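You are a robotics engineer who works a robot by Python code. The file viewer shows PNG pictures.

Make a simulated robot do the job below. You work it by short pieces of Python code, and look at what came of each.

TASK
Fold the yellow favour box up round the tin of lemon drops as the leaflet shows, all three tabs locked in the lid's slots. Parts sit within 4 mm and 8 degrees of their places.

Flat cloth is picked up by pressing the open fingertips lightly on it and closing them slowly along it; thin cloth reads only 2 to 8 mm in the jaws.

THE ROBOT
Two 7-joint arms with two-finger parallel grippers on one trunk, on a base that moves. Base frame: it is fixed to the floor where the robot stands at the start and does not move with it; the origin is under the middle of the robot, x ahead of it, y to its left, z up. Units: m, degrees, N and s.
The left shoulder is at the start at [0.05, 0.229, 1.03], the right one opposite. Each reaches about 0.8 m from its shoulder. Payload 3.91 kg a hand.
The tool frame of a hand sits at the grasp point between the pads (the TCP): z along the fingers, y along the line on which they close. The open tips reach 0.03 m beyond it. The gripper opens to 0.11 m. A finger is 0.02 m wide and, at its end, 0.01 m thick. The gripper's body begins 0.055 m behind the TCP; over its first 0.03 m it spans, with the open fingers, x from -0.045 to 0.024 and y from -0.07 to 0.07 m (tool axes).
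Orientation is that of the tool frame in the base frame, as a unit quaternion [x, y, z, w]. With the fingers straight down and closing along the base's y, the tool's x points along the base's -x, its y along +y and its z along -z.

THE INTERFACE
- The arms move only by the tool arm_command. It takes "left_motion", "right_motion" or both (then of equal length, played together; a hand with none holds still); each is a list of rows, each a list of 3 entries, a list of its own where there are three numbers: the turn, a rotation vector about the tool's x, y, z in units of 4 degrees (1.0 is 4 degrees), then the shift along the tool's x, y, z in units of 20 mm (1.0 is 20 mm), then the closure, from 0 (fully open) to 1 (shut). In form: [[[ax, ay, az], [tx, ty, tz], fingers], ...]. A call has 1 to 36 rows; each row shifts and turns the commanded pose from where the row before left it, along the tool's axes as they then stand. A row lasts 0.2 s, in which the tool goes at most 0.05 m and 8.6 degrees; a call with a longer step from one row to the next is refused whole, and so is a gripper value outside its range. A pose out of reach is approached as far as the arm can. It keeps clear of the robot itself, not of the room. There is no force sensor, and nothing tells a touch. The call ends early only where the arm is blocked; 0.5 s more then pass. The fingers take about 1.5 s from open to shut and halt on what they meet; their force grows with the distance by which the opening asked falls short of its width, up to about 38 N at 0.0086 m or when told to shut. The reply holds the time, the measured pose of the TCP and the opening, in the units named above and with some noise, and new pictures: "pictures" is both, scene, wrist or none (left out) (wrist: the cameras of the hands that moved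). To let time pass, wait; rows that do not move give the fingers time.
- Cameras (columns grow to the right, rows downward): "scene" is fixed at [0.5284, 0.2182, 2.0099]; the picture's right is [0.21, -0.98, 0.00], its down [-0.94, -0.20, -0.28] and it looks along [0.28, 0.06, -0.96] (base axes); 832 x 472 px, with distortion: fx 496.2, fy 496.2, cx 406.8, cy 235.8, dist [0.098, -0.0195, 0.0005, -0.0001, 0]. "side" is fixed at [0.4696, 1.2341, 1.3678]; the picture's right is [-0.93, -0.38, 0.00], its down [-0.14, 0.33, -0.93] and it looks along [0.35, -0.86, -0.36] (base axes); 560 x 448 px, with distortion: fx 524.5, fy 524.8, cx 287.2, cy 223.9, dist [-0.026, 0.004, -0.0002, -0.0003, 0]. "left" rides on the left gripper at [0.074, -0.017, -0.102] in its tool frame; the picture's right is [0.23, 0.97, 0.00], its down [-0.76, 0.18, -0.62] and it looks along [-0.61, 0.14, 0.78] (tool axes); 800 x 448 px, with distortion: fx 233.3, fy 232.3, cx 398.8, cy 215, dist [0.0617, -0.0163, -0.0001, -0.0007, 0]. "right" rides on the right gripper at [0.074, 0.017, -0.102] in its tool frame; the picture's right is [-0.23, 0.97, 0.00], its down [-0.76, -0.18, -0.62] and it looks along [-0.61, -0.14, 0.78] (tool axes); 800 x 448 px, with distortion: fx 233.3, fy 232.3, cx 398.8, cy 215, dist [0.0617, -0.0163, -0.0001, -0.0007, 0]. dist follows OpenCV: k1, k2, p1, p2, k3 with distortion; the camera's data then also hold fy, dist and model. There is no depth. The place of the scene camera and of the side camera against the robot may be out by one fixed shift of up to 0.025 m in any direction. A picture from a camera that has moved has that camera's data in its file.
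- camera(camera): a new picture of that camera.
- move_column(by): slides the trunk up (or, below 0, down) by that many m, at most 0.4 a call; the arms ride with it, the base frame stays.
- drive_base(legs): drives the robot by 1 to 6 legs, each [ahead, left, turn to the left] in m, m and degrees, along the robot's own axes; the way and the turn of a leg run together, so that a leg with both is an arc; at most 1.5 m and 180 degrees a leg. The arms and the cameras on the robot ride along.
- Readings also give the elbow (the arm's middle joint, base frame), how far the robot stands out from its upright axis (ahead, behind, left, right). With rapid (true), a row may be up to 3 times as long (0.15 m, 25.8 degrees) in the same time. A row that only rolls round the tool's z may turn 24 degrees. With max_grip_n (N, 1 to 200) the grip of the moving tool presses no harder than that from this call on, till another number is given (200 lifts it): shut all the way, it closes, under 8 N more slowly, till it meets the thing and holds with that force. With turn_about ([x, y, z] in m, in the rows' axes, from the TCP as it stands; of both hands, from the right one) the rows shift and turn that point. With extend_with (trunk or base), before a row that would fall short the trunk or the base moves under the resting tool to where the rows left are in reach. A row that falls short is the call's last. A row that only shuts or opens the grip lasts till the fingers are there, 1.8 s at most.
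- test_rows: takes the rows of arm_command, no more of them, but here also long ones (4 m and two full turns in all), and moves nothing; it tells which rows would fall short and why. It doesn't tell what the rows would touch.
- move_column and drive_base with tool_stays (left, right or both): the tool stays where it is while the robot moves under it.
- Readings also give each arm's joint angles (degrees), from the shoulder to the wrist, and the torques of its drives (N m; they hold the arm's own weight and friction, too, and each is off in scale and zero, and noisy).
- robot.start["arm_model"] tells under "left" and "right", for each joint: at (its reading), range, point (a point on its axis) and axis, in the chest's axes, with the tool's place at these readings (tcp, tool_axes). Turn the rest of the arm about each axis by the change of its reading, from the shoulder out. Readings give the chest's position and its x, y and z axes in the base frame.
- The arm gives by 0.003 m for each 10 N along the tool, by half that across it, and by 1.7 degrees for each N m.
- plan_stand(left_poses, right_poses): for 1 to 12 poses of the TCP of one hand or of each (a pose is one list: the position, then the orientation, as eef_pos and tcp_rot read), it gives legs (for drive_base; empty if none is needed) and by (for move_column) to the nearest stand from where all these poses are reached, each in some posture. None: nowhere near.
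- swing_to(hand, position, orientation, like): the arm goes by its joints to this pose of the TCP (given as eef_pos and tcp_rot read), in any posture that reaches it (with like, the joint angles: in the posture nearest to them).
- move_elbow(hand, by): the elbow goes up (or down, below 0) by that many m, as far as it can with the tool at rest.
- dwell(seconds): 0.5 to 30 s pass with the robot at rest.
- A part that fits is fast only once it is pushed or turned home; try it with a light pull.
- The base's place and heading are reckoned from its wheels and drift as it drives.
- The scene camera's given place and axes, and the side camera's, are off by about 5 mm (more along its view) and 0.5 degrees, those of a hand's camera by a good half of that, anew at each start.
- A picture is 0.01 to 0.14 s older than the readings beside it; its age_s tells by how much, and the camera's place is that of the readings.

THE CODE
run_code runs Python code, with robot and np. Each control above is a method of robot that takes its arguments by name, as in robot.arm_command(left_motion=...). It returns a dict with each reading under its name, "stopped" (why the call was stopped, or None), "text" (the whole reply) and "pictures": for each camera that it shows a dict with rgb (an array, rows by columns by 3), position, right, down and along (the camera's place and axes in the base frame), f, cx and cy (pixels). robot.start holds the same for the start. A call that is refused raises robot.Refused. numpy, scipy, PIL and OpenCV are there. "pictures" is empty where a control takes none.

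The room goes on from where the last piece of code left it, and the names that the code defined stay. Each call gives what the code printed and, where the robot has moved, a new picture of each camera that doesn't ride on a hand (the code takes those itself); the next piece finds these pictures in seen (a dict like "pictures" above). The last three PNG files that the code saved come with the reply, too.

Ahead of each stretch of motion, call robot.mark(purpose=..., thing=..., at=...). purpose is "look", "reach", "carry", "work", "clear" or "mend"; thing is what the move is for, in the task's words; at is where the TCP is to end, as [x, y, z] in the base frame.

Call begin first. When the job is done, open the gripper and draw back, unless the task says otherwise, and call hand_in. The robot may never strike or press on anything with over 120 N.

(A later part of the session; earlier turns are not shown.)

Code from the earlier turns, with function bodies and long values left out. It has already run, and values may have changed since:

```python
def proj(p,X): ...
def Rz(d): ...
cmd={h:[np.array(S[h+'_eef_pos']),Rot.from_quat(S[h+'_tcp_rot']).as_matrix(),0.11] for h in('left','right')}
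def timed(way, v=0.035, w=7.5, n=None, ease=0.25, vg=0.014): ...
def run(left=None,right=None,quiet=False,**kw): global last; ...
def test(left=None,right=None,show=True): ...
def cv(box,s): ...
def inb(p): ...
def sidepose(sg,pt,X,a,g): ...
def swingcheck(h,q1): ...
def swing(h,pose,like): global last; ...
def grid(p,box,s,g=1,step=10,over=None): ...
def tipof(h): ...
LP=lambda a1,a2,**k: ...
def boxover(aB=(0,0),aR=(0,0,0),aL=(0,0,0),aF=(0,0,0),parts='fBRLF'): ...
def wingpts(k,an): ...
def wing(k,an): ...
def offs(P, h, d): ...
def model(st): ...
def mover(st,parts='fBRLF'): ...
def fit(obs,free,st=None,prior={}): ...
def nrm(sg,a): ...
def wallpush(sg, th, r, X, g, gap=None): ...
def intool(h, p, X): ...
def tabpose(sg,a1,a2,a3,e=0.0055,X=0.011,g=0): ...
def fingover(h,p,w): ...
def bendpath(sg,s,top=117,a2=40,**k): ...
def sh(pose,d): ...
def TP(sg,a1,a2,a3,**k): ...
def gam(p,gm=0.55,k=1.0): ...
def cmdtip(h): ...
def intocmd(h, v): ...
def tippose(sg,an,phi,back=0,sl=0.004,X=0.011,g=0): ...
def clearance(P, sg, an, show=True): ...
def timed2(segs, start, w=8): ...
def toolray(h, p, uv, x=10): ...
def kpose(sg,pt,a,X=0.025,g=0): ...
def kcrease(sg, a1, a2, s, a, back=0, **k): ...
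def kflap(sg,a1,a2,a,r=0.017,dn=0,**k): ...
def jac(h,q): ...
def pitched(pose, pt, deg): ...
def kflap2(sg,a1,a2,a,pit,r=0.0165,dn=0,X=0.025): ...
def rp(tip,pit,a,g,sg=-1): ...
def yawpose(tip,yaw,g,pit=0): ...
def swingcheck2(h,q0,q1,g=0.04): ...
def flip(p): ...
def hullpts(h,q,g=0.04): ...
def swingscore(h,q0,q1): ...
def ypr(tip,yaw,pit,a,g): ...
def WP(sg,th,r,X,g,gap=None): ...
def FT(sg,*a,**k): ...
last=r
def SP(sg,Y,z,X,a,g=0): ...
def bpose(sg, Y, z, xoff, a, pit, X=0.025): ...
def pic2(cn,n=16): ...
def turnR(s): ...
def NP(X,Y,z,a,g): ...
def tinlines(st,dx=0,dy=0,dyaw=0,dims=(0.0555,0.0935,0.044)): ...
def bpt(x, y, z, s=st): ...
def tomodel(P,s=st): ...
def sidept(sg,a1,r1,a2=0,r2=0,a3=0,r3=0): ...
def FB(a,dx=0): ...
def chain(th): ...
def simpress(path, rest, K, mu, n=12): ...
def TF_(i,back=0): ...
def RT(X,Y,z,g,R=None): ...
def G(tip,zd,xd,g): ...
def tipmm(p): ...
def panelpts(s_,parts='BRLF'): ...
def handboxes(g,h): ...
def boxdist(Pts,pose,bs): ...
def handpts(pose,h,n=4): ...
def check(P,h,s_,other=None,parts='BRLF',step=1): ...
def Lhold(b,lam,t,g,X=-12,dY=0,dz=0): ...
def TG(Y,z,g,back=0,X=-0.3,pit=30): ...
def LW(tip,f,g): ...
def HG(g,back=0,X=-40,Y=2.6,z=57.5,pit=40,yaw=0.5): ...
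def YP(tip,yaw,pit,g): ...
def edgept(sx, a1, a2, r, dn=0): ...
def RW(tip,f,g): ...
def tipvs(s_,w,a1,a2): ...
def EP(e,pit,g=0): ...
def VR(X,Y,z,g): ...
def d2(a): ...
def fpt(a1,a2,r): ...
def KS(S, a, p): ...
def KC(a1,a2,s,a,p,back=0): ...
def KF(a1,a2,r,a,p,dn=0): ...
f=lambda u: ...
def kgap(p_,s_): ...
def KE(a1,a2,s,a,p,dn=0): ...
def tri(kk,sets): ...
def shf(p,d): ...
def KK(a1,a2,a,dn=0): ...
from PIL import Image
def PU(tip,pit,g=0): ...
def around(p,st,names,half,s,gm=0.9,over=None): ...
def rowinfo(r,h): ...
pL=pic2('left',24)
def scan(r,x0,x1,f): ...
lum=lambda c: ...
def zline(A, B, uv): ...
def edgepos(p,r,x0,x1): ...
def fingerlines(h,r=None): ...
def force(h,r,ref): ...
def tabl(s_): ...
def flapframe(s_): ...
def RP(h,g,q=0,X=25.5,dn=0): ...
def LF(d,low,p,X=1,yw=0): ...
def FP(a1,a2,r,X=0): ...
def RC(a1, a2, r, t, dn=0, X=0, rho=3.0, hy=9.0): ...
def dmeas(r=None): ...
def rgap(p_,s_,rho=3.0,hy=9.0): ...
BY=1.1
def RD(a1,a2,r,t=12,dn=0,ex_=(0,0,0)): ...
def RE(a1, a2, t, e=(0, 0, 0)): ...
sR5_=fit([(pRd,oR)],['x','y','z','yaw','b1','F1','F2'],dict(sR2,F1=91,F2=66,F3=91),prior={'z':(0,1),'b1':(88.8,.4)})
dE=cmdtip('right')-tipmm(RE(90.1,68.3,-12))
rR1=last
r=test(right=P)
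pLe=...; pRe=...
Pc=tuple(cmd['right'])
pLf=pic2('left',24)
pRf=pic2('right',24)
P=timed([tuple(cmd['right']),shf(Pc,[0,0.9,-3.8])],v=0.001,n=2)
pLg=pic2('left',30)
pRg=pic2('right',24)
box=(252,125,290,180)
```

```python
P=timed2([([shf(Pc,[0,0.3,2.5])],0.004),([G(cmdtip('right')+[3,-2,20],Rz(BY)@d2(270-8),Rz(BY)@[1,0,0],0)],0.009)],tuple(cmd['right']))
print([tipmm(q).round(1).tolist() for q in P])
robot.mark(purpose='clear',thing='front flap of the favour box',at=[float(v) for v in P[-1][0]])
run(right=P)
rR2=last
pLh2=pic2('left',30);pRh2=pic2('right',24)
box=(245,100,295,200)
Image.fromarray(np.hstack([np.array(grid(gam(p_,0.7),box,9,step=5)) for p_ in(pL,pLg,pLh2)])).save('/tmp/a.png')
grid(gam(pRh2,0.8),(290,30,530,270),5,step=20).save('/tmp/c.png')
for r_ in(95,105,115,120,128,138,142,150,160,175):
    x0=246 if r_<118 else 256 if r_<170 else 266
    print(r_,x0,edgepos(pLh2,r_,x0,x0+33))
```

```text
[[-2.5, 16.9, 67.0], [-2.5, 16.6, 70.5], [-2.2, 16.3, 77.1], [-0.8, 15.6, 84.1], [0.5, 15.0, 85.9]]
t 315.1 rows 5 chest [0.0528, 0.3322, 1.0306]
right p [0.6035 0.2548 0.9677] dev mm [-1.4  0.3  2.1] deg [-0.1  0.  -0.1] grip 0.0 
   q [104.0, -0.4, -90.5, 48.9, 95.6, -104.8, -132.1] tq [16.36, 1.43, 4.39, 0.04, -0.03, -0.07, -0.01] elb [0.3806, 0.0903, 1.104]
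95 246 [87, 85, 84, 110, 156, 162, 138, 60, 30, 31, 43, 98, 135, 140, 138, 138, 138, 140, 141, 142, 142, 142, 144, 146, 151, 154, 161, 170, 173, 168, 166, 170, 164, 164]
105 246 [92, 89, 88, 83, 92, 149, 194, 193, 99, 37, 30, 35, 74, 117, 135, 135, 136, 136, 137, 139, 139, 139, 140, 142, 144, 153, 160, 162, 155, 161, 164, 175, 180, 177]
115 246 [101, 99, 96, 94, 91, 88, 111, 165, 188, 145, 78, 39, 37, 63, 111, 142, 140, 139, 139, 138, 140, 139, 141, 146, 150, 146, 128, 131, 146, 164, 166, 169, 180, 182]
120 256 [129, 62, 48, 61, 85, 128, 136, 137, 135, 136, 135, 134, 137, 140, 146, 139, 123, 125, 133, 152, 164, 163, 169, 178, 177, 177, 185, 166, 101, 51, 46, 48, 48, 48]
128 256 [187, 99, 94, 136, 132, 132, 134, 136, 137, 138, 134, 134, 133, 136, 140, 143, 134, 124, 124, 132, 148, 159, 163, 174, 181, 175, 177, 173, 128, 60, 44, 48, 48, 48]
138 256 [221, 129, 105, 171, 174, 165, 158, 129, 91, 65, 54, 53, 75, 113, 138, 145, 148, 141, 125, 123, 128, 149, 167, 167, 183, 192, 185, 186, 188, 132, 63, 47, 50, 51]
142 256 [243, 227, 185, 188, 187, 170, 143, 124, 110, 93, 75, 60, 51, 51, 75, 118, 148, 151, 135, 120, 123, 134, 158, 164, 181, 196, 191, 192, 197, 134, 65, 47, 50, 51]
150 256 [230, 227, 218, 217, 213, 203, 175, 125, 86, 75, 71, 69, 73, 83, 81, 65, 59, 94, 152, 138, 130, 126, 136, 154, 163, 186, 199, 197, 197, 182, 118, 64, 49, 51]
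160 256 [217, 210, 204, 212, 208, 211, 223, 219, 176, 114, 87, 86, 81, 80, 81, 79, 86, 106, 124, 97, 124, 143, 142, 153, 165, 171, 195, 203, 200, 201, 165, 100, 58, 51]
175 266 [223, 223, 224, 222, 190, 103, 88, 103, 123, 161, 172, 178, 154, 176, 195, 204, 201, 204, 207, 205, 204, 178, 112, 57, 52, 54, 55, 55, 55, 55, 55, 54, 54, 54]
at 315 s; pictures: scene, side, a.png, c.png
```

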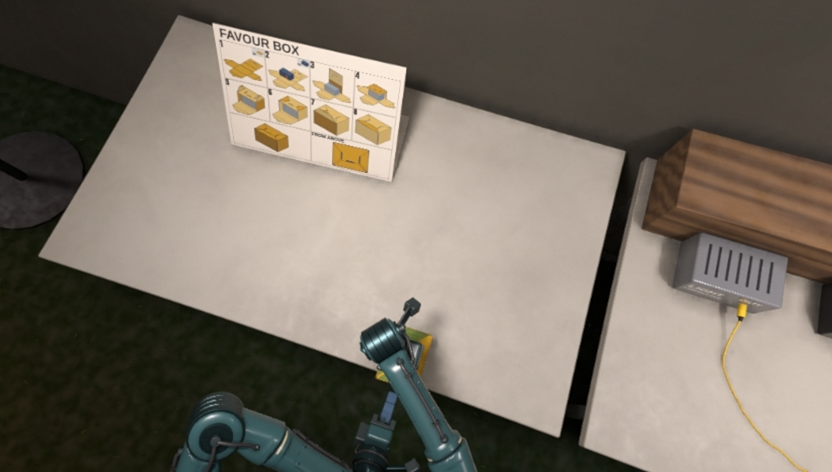

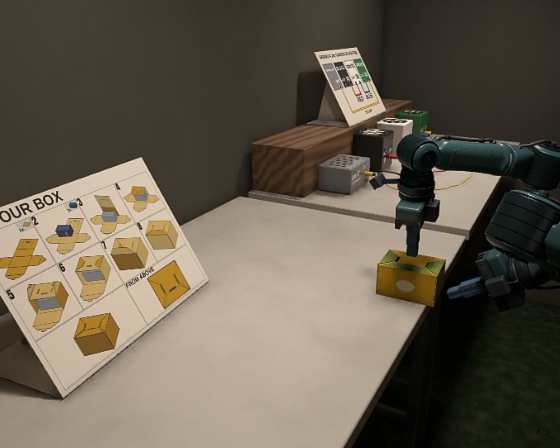

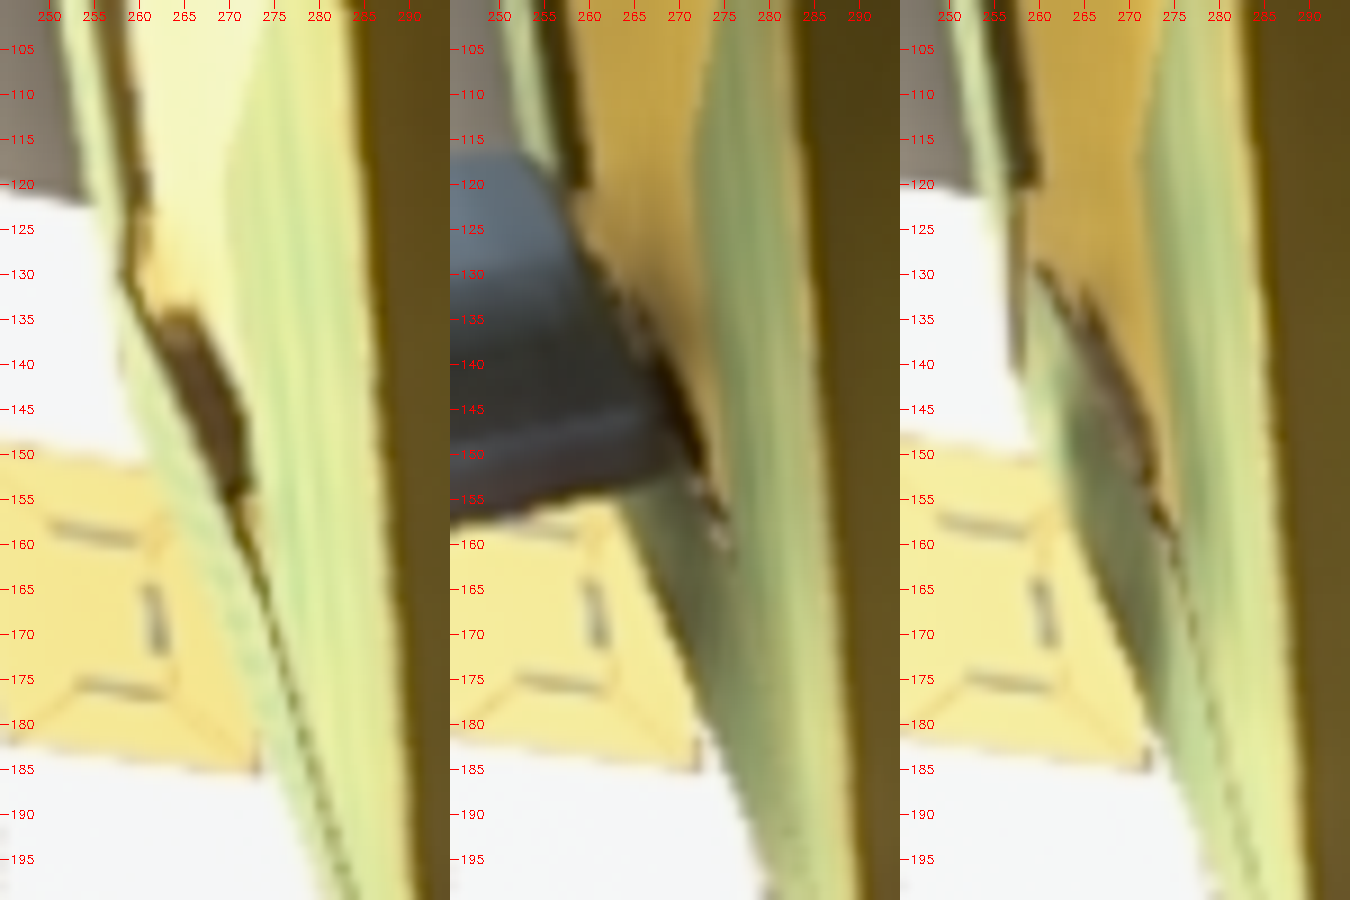

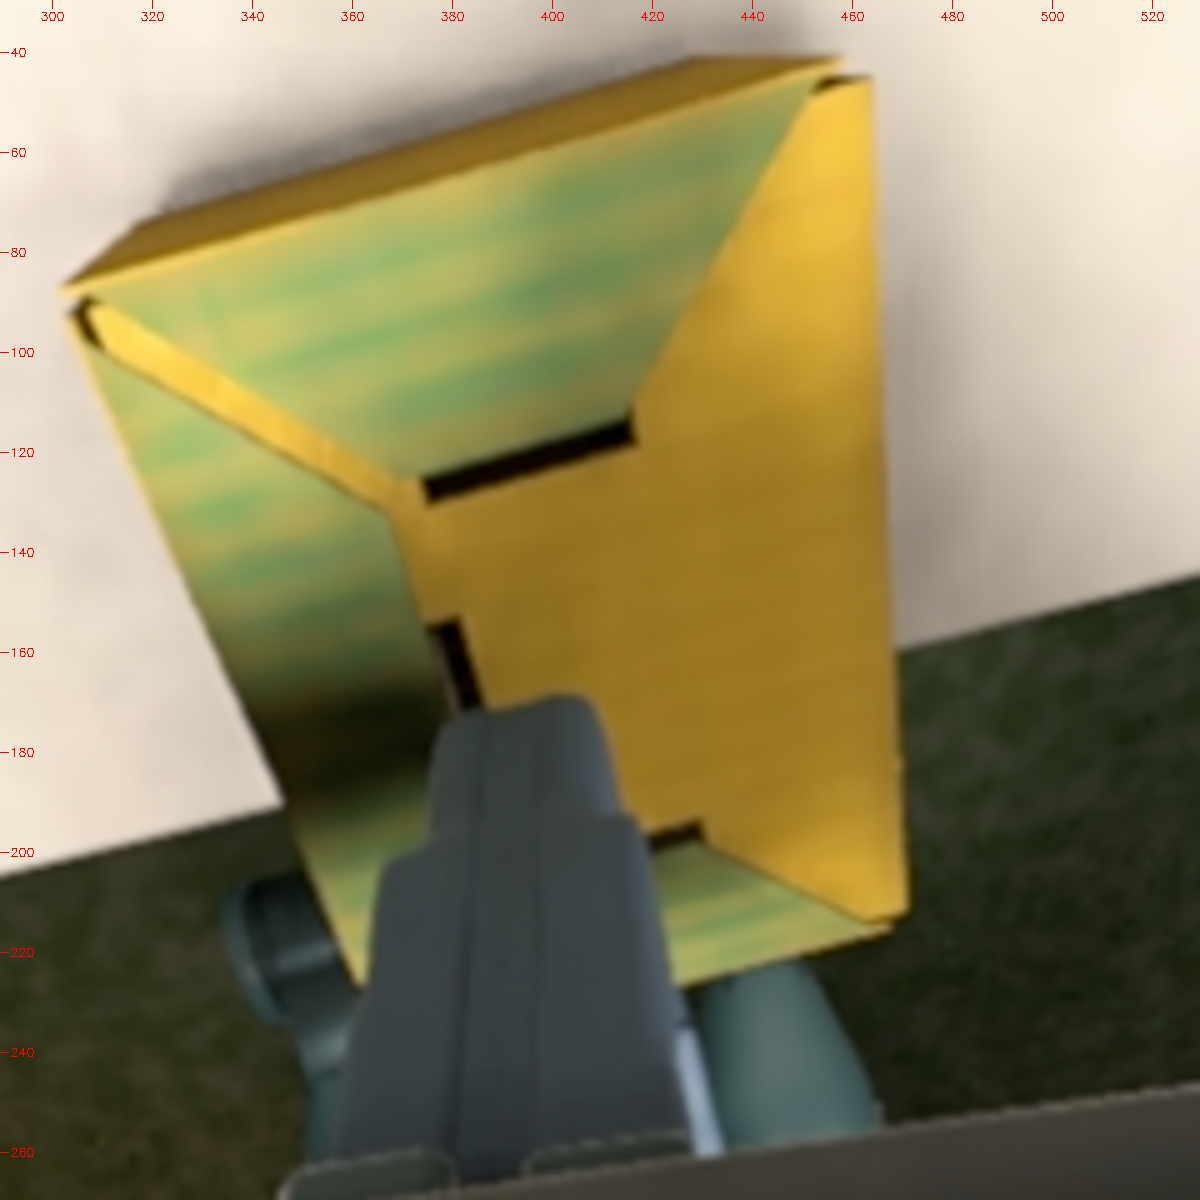

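```python
c2=cv((290,30,530,270),5)
oR={'Fw-':c2(68,314),'Rw+':c2(64,288),'Rw-':c2(842,60),'Btr':c2(873,76),'Btl':c2(909,911),'Lw-':c2(893,929),'Ber':c2(92,302),'Si1r':c2(426,505),'Si0r':c2(637,443),'Sf0r':c2(460,617),'Si0l':c2(700,821),'Ff-':c2(388,513),'Rf+':c2(400,480),'Rh+':c2(135,222),'Rh-':c2(700,57)}
sZ=fit([(pRh2,oR)],['x','y','z','yaw','b1','F1','R1','L1'],dict(sR5_,F1=91.5,F2=87.5,L2=88,R2=88.7),prior={'z':(0,1),'b1':(88.8,.4),'L1':(90.9,0.5),'R1':(90.1,0.5)})
pL_old=pL;pL=pLh2
sZL=dict(sZ,x=-3.0,y=6.6,z=0.8);Dm={k:inb(v)*1000 for k,v in model(sZL).items()}
E={'R root':('Rr-','Rr+',[(249.3,95),(250.8,105),(252.4,115)]),'R free':('Rf-','Rf+',[(252.5,95),(253.9,105),(255.5,115)]),'R slot in':('Si0r','Si1r',[(256.9,95),(258.2,105),(259.6,115)]),
'F root':('Fr-','Fr+',[(262.4,150),(264.2,160),(270.4,175)]),'F free':('Ff-','Ff+',[(263.4,138),(265.3,142),(268.9,150),(272.7,160)]),'F slot in':('Sf0r','Sf0l',[(268.5,138),(270.5,142)]),
'L free':('Lf-','Lf+',[(271.4,120),(272.1,128),(273.3,138)]),'L root':('Lr-','Lr+',[(285,138),(285.9,150),(286.6,160),(287.7,175)])}
for k,(a,b,pts) in E.items(): print(k,[round(zline(Dm[a],Dm[b],uv),2) for uv in pts])
pL=pL_old
```

```text
rms 0.62 x=-1.3±0.1 y=7.2±0.2 z=-1.0±0.4 yaw=91.0±0.1 b1=88.7±0.2 F1=91.0±0.3 R1=89.9±0.2 L1=90.8±0.4
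R root [67.93, 68.01, 68.02]
R free [68.71, 68.8, 68.75]
R slot in [66.49, 66.57, 66.59]
F root [65.98, 67.89, 68.0]
F free [68.51, 68.51, 68.63, 69.17]
F slot in [66.77, 66.78]
L free [68.67, 68.77, 68.73]
L root [67.93, 67.95, 67.98, 67.98]
at 315 s; pictures: none, as the robot has not moved
```

```python
YAW=1.0
P=timed2([([EP([18,9,82],84),EP([32.5,6.5,73],78)],0.012),([EP([33.5,6.3,69.5],77)],0.004),([EP([33.5,6.3,65.3],77)],0.002)],tuple(cmd['right']))
print([tipmm(q).round(1).tolist() for q in P])
sZ=dict(sZ,x=-2.3,y=6.3,z=-0.3)
check(P,'right',sZ,other=[tuple(cmd['left'])])
r=test(right=P)
if 'every row is in reach' in r['text']:
    robot.mark(purpose='work',thing='right tab of the favour box, pressed home and the locks tried',at=[float(v) for v in P[-1][0]])
    run(right=P)
    print('F',force('right',last,rR2),rowinfo(last,'right')[0])
    pLi=pic2('left',30)
    box=(238,70,295,200)
    Image.fromarray(np.hstack([np.array(grid(gam(p_,0.7),box,9,step=5)) for p_ in(pLh2,pLi)])).save('/tmp/a.png')
    for r_ in(70,80,120,138,150,160):
        x0=243 if r_<118 else 256
        for p_ in(pLh2,pLi): print(r_,x0,edgepos(p_,r_,x0,x0+30))
```

```text
[[4.3, 13.9, 85.8], [15.2, 11.1, 85.4], [27.9, 9.1, 84.7], [40.1, 7.0, 79.1], [42.7, 6.5, 73.8], [42.8, 6.5, 71.6], [42.8, 6.5, 69.8], [42.8, 6.5, 69.2]]
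right 18/97/t87/o88 17/97/t87/o94 17/95/t86/o101 10/85/t79/o102 5/78/t74/o100 3/75/t72/o99 1/74/t70/o98 0/73/t69/o98
every row is in reach
t 316.9 rows 8 chest [0.0524, 0.3317, 1.0307]
right p [0.6389 0.2397 0.9503] dev mm [-0.6  1.4  1.8] deg [-0.  -0.2 -0.1] grip 0.0 
   q [102.5, 8.7, -91.2, 60.7, 90.2, -88.4, -129.0] tq [16.04, 0.23, 4.8, 0.29, -0.02, 0.11, 0.05] elb [0.3787, 0.042, 1.097]
F [-0.4 -0.9  0.1] [42.1  7.8 71. ]
70 243 [102, 101, 114, 148, 134, 64, 60, 109, 120, 124, 130, 133, 136, 140, 143, 144, 144, 143, 142, 143, 146, 146, 147, 148, 152, 154, 159, 165, 168, 174, 180]
70 243 [103, 103, 114, 140, 126, 63, 58, 102, 113, 116, 120, 125, 129, 135, 139, 141, 143, 145, 147, 149, 152, 154, 157, 160, 167, 172, 180, 188, 200, 212, 220]
80 243 [96, 95, 93, 98, 139, 157, 133, 80, 65, 84, 95, 104, 110, 115, 125, 136, 138, 141, 143, 144, 144, 144, 144, 145, 145, 149, 150, 153, 159, 164, 172]
80 243 [96, 96, 95, 99, 127, 139, 114, 70, 56, 70, 82, 91, 99, 106, 117, 128, 131, 136, 142, 146, 149, 151, 153, 158, 162, 169, 173, 179, 192, 206, 218]
120 256 [129, 62, 48, 61, 85, 128, 136, 137, 135, 136, 135, 134, 137, 140, 146, 139, 123, 125, 133, 152, 164, 163, 169, 178, 177, 177, 185, 166, 101, 51, 46]
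120 256 [76, 41, 39, 43, 71, 129, 140, 142, 147, 154, 160, 164, 175, 187, 202, 199, 186, 195, 200, 209, 211, 203, 206, 211, 209, 209, 211, 179, 103, 50, 45]
138 256 [221, 129, 105, 171, 174, 165, 158, 129, 91, 65, 54, 53, 75, 113, 138, 145, 148, 141, 125, 123, 128, 149, 167, 167, 183, 192, 185, 186, 188, 132, 63]
138 256 [220, 119, 71, 103, 104, 97, 95, 93, 79, 63, 50, 52, 103, 176, 221, 231, 232, 225, 215, 214, 210, 217, 219, 211, 219, 222, 213, 211, 205, 138, 64]
150 256 [230, 227, 218, 217, 213, 203, 175, 125, 86, 75, 71, 69, 73, 83, 81, 65, 59, 94, 152, 138, 130, 126, 136, 154, 163, 186, 199, 197, 197, 182, 118]
150 256 [232, 228, 220, 216, 186, 140, 110, 102, 104, 110, 110, 108, 117, 120, 97, 68, 88, 164, 231, 231, 223, 213, 219, 224, 212, 221, 224, 219, 220, 198, 116]
160 256 [217, 210, 204, 212, 208, 211, 223, 219, 176, 114, 87, 86, 81, 80, 81, 79, 86, 106, 124, 97, 124, 143, 142, 153, 165, 171, 195, 203, 200, 201, 165]
160 256 [218, 211, 206, 214, 210, 212, 223, 220, 189, 155, 157, 159, 151, 150, 164, 189, 220, 213, 154, 118, 197, 223, 213, 221, 224, 219, 224, 222, 219, 219, 176]
at 317 s; pictures: scene, side, a.png
```

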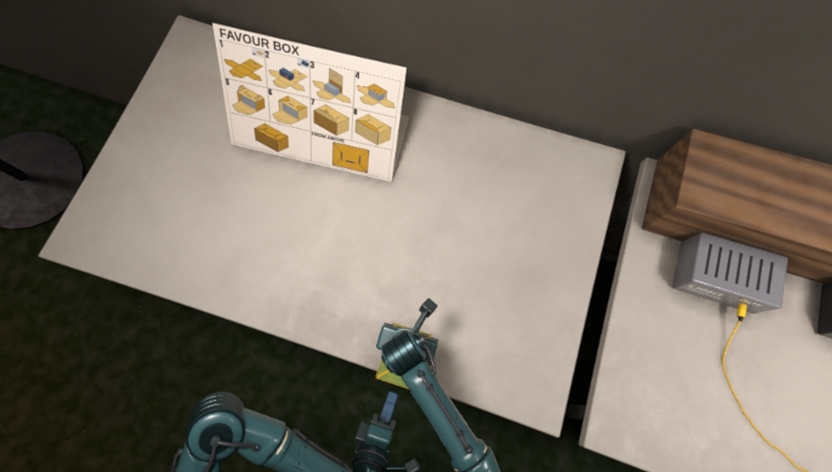

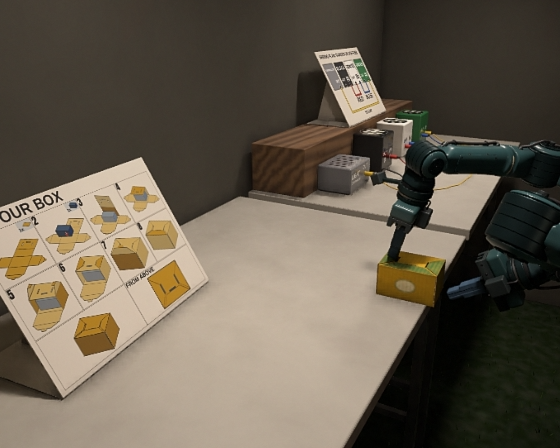

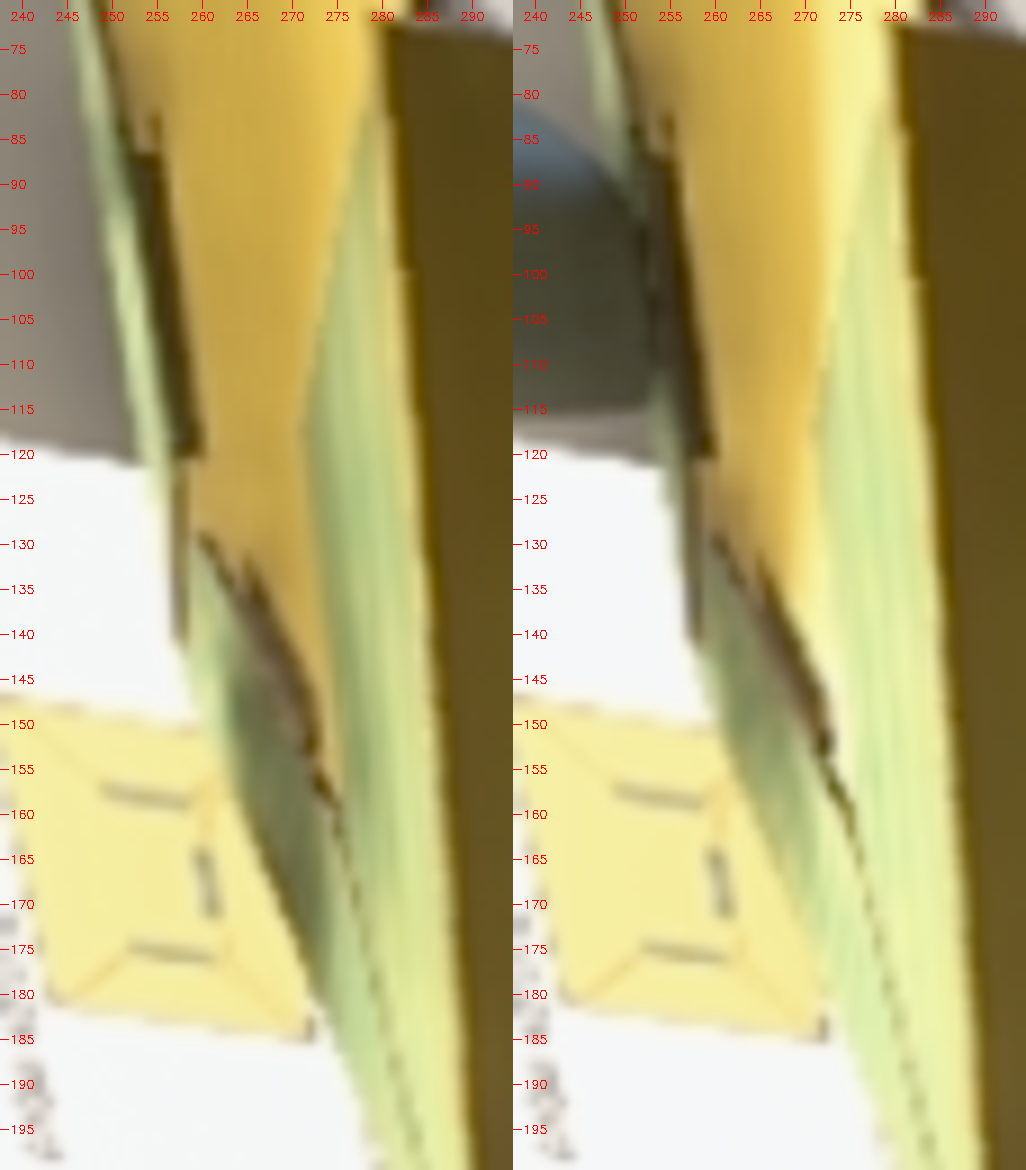

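```python
rR3=last
P=timed([tuple(cmd['right']),EP([33.5,6.3,63.0],77)],v=0.0012,n=3)
robot.mark(purpose='work',thing='right tab of the favour box, pressed home and the locks tried',at=[float(v) for v in P[-1][0]])
run(right=P)
print('F',force('right',last,rR3),rowinfo(last,'right')[0])
pLj=pic2('left',30)
box=(238,60,295,200)
Image.fromarray(np.hstack([np.array(grid(gam(p_,0.6),box,9,step=5)) for p_ in(pLi,pLj)])).save('/tmp/a.png')
for r_ in(70,80,120,138,150,160):
    x0=243 if r_<118 else 252
    for p_ in(pLi,pLj): print(r_,x0,edgepos(p_,r_,x0,x0+30))
```

```text
t 317.7 rows 3 chest [0.0522, 0.3319, 1.0307]
right p [0.6382 0.2385 0.9499] dev mm [-1.3  0.2  3.7] deg [ 0.1 -0.2  0.1] grip 0.0 
   q [102.3, 8.9, -91.1, 61.0, 90.1, -88.2, -128.9] tq [13.89, 1.39, 3.99, 0.36, -0.23, -0.04, 0.04] elb [0.377, 0.0416, 1.0936]
F [-1.   1.1  3.2] [41.6  6.5 70.6]
70 243 [103, 103, 114, 140, 126, 63, 58, 102, 113, 116, 120, 125, 129, 135, 139, 141, 143, 145, 147, 149, 152, 154, 157, 160, 167, 172, 180, 188, 200, 212, 220]
70 243 [104, 102, 117, 163, 174, 172, 117, 60, 98, 130, 136, 136, 135, 135, 136, 138, 140, 142, 145, 148, 151, 152, 156, 159, 165, 170, 177, 184, 195, 208, 219]
80 243 [96, 96, 95, 99, 127, 139, 114, 70, 56, 70, 82, 91, 99, 106, 117, 128, 131, 136, 142, 146, 149, 151, 153, 158, 162, 169, 173, 179, 192, 206, 218]
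80 243 [97, 97, 96, 99, 121, 122, 118, 112, 102, 71, 66, 102, 123, 128, 128, 130, 133, 137, 140, 144, 144, 147, 150, 155, 160, 167, 171, 178, 191, 206, 218]
120 252 [88, 95, 110, 109, 76, 41, 39, 43, 71, 129, 140, 142, 147, 154, 160, 164, 175, 187, 202, 199, 186, 195, 200, 209, 211, 203, 206, 211, 209, 209, 211]
120 252 [94, 114, 145, 148, 124, 101, 72, 37, 58, 109, 135, 141, 142, 148, 153, 159, 168, 178, 192, 193, 180, 190, 200, 210, 213, 205, 206, 213, 212, 210, 214]
138 252 [244, 244, 244, 243, 220, 119, 71, 103, 104, 97, 95, 93, 79, 63, 50, 52, 103, 176, 221, 231, 232, 225, 215, 214, 210, 217, 219, 211, 219, 222, 213]
138 252 [247, 247, 247, 247, 235, 171, 96, 112, 115, 106, 102, 98, 78, 65, 53, 51, 92, 162, 215, 233, 236, 232, 222, 216, 211, 217, 222, 215, 222, 226, 217]
150 252 [220, 223, 229, 232, 232, 228, 220, 216, 186, 140, 110, 102, 104, 110, 110, 108, 117, 120, 97, 68, 88, 164, 231, 231, 223, 213, 219, 224, 212, 221, 224]
150 252 [224, 223, 227, 233, 235, 233, 227, 220, 183, 146, 125, 116, 115, 119, 116, 111, 119, 129, 111, 74, 58, 120, 227, 234, 224, 214, 218, 226, 213, 222, 227]
160 252 [224, 223, 222, 221, 218, 211, 206, 214, 210, 212, 223, 220, 189, 155, 157, 159, 151, 150, 164, 189, 220, 213, 154, 118, 197, 223, 213, 221, 224, 219, 224]
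160 252 [228, 227, 225, 225, 224, 220, 215, 219, 210, 211, 226, 226, 199, 162, 157, 158, 151, 154, 170, 193, 211, 210, 169, 121, 199, 225, 216, 222, 227, 220, 226]
at 318 s; pictures: scene, side, a.png
```

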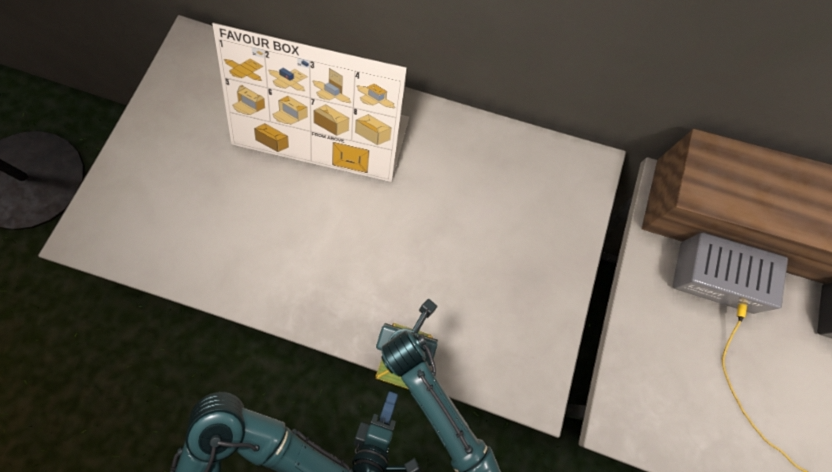

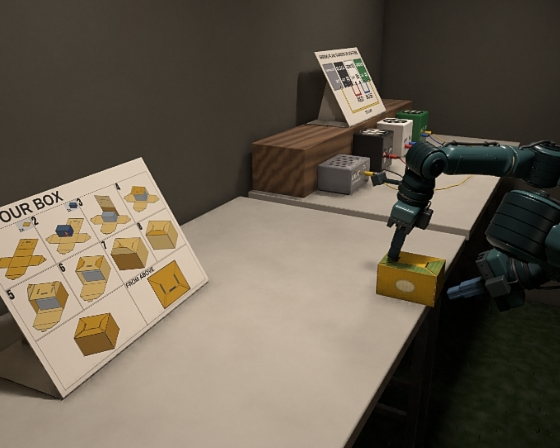

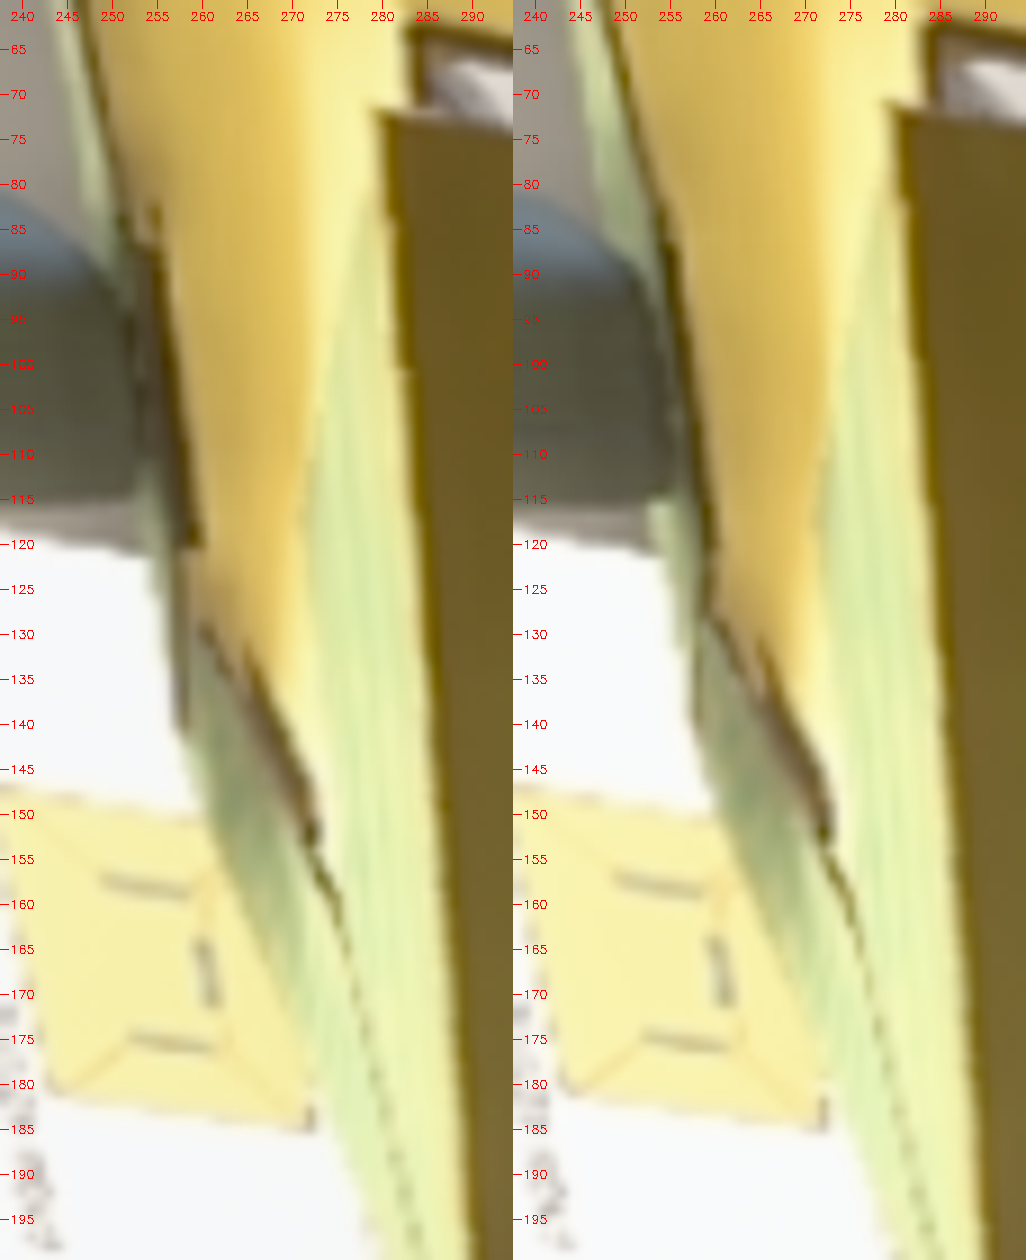

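```python
P=timed2([([EP([33.5,6.3,70],77)],0.004),([EP([33,2,86],80)],0.009)],tuple(cmd['right']))
robot.mark(purpose='clear',thing='right flap of the favour box',at=[float(v) for v in P[-1][0]])
run(right=P)
pLk=pic2('left',30);pRk=pic2('right',20)
box=(238,60,290,170)
Image.fromarray(np.hstack([np.array(grid(gam(p_,0.6),box,9,step=5)) for p_ in(pLh2,pLj,pLk)])).save('/tmp/a.png')
for r_ in(70,80,95,105,115,120,138,150):
    x0=243 if r_<118 else 252
    for p_ in(pLh2,pLk): print(r_,x0,edgepos(p_,r_,x0,x0+24))
```

```text
t 319.3 rows 6 chest [0.0524, 0.3316, 1.0307]
right p [0.6399 0.2338 0.9706] dev mm [-0.3 -0.2  1.6] deg [-0.  -0.3 -0. ] grip 0.0 
   q [103.7, 7.1, -89.6, 55.3, 92.4, -92.6, -132.7] tq [16.36, 0.29, 4.74, 0.06, -0.11, 0.04, -0.02] elb [0.3758, 0.048, 1.1046]
70 243 [102, 101, 114, 148, 134, 64, 60, 109, 120, 124, 130, 133, 136, 140, 143, 144, 144, 143, 142, 143, 146, 146, 147, 148, 152]
70 243 [103, 101, 111, 140, 145, 146, 94, 59, 119, 141, 142, 141, 140, 140, 142, 143, 145, 148, 153, 159, 168, 177, 187, 201, 212]
80 243 [96, 95, 93, 98, 139, 157, 133, 80, 65, 84, 95, 104, 110, 115, 125, 136, 138, 141, 143, 144, 144, 144, 144, 145, 145]
80 243 [97, 97, 96, 97, 107, 108, 109, 103, 89, 65, 77, 114, 129, 133, 133, 136, 139, 145, 150, 157, 162, 169, 174, 187, 199]
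95 243 [93, 91, 89, 87, 85, 84, 110, 156, 162, 138, 60, 30, 31, 43, 98, 135, 140, 138, 138, 138, 140, 141, 142, 142, 142]
95 243 [94, 93, 91, 89, 87, 86, 95, 114, 121, 121, 115, 98, 42, 41, 103, 142, 148, 150, 153, 157, 164, 171, 179, 186, 194]
105 243 [99, 96, 94, 92, 89, 88, 83, 92, 149, 194, 193, 99, 37, 30, 35, 74, 117, 135, 135, 136, 136, 137, 139, 139, 139]
105 243 [100, 98, 96, 93, 90, 89, 87, 87, 98, 108, 108, 102, 94, 66, 44, 72, 118, 145, 154, 162, 169, 182, 199, 211, 218]
115 243 [108, 106, 103, 101, 99, 96, 94, 91, 88, 111, 165, 188, 145, 78, 39, 37, 63, 111, 142, 140, 139, 139, 138, 140, 139]
115 243 [110, 108, 105, 102, 100, 97, 95, 94, 92, 94, 102, 106, 106, 107, 95, 63, 61, 115, 163, 170, 172, 177, 191, 214, 231]
120 252 [93, 135, 183, 186, 129, 62, 48, 61, 85, 128, 136, 137, 135, 136, 135, 134, 137, 140, 146, 139, 123, 125, 133, 152, 164]
120 252 [95, 127, 145, 137, 130, 122, 91, 45, 79, 152, 170, 173, 174, 180, 197, 228, 236, 236, 237, 231, 218, 215, 213, 219, 221]
138 252 [243, 243, 244, 243, 221, 129, 105, 171, 174, 165, 158, 129, 91, 65, 54, 53, 75, 113, 138, 145, 148, 141, 125, 123, 128]
138 252 [244, 244, 244, 243, 230, 169, 117, 172, 175, 166, 164, 146, 108, 76, 59, 62, 117, 193, 234, 240, 238, 231, 222, 219, 215]
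150 252 [219, 222, 228, 231, 230, 227, 218, 217, 213, 203, 175, 125, 86, 75, 71, 69, 73, 83, 81, 65, 59, 94, 152, 138, 130]
150 252 [220, 225, 230, 232, 231, 226, 217, 218, 209, 196, 187, 182, 184, 191, 192, 188, 186, 161, 105, 65, 58, 119, 224, 231, 223]
at 319 s; pictures: scene, side, a.png
```

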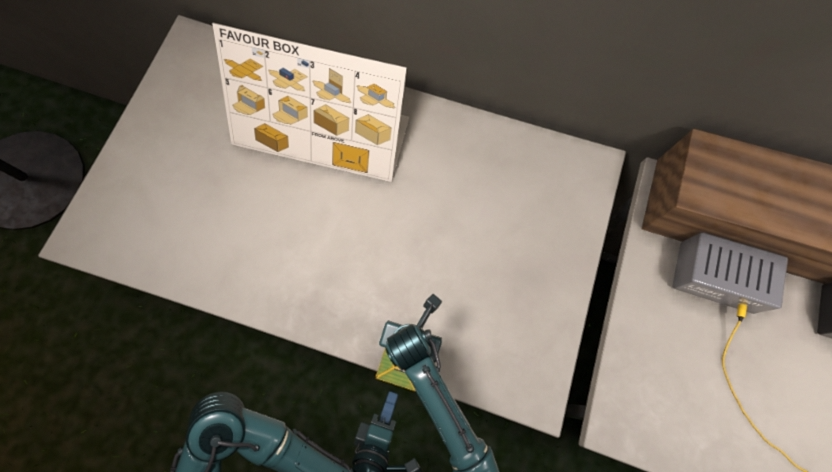

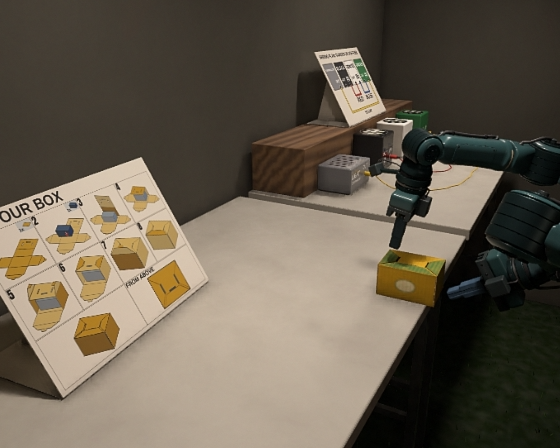

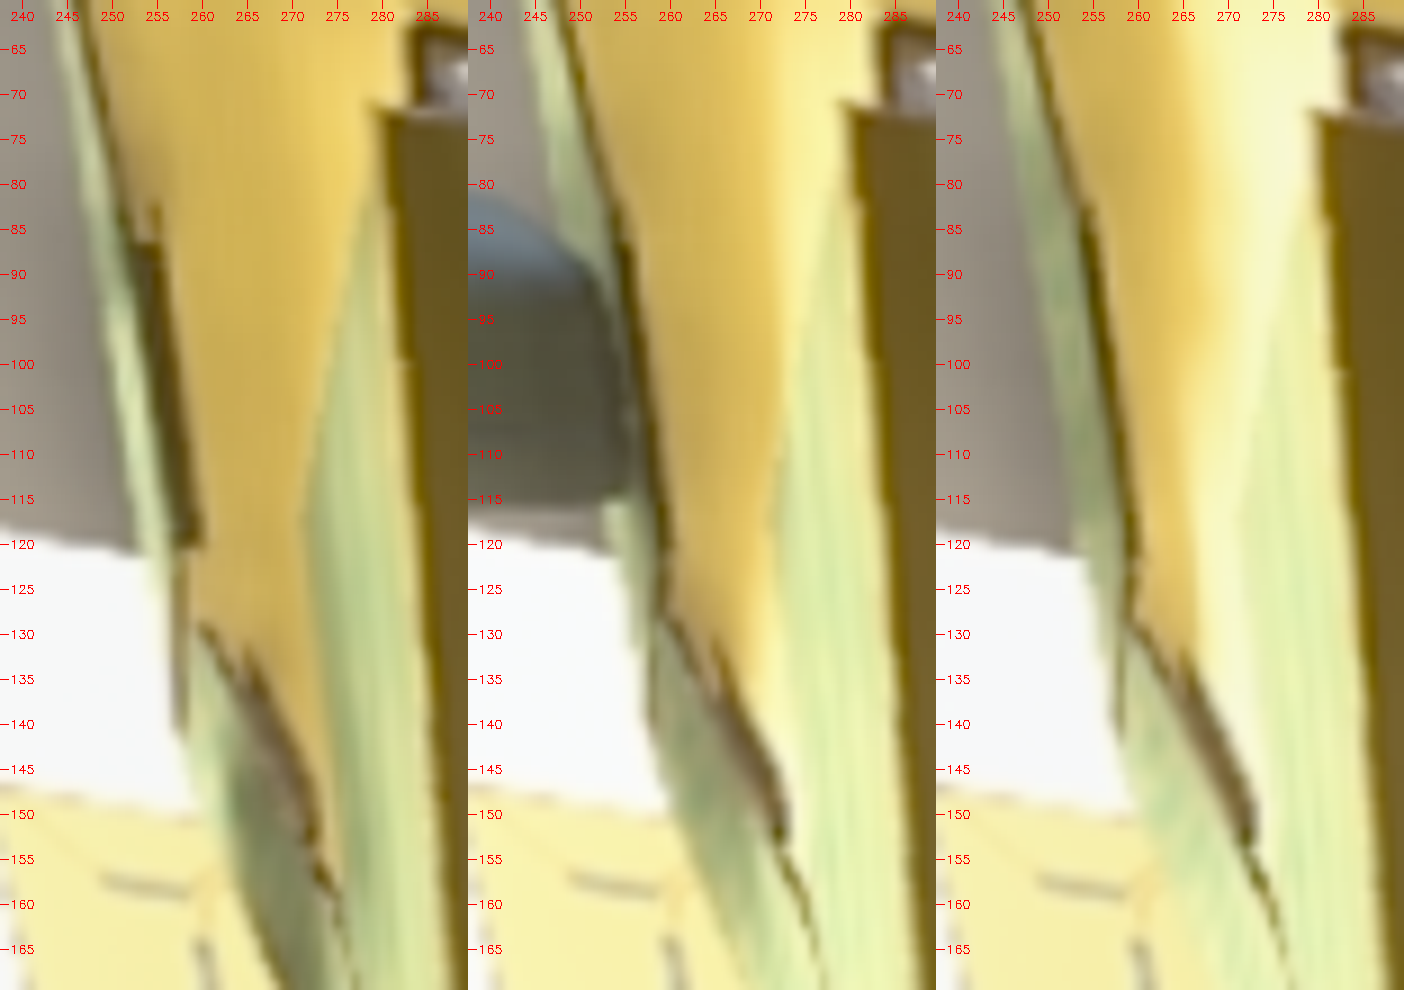

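```python
pLk=pic2('left',60);pRk=pic2('right',40)
grid(gam(pLk,0.7),(250,112,282,172),20,step=5).save('/tmp/a.png')
D=model(sZ);uv=proj(pRk,[D[k] for k in('Ff-','Ff+','Rf+','Lf+','Lf-','Sf0r','Sf0l','Rf-')]);print(uv.round(1))
x0,y0=(uv.min(0)-14).astype(int);x1,y1=(uv.max(0)+14).astype(int);boxR=(int(x0),int(y0),int(x1),int(y1));print(boxR)
grid(gam(pRk,0.7),boxR,11,step=10).save('/tmp/b.png')
grid(gam(pRk,0.8),(290,60,530,290),5,step=20).save('/tmp/c.png')
```

```text
[[373.3 196.1]
 [391.6 256.7]
 [374.9 191.2]
 [394.8 258.5]
 [427.4 253.5]
 [384.9 211.5]
 [393.1 240. ]
 [412.6 183.7]]
(359, 169, 441, 272)
at 319 s; pictures: a.png, b.png, c.png
```

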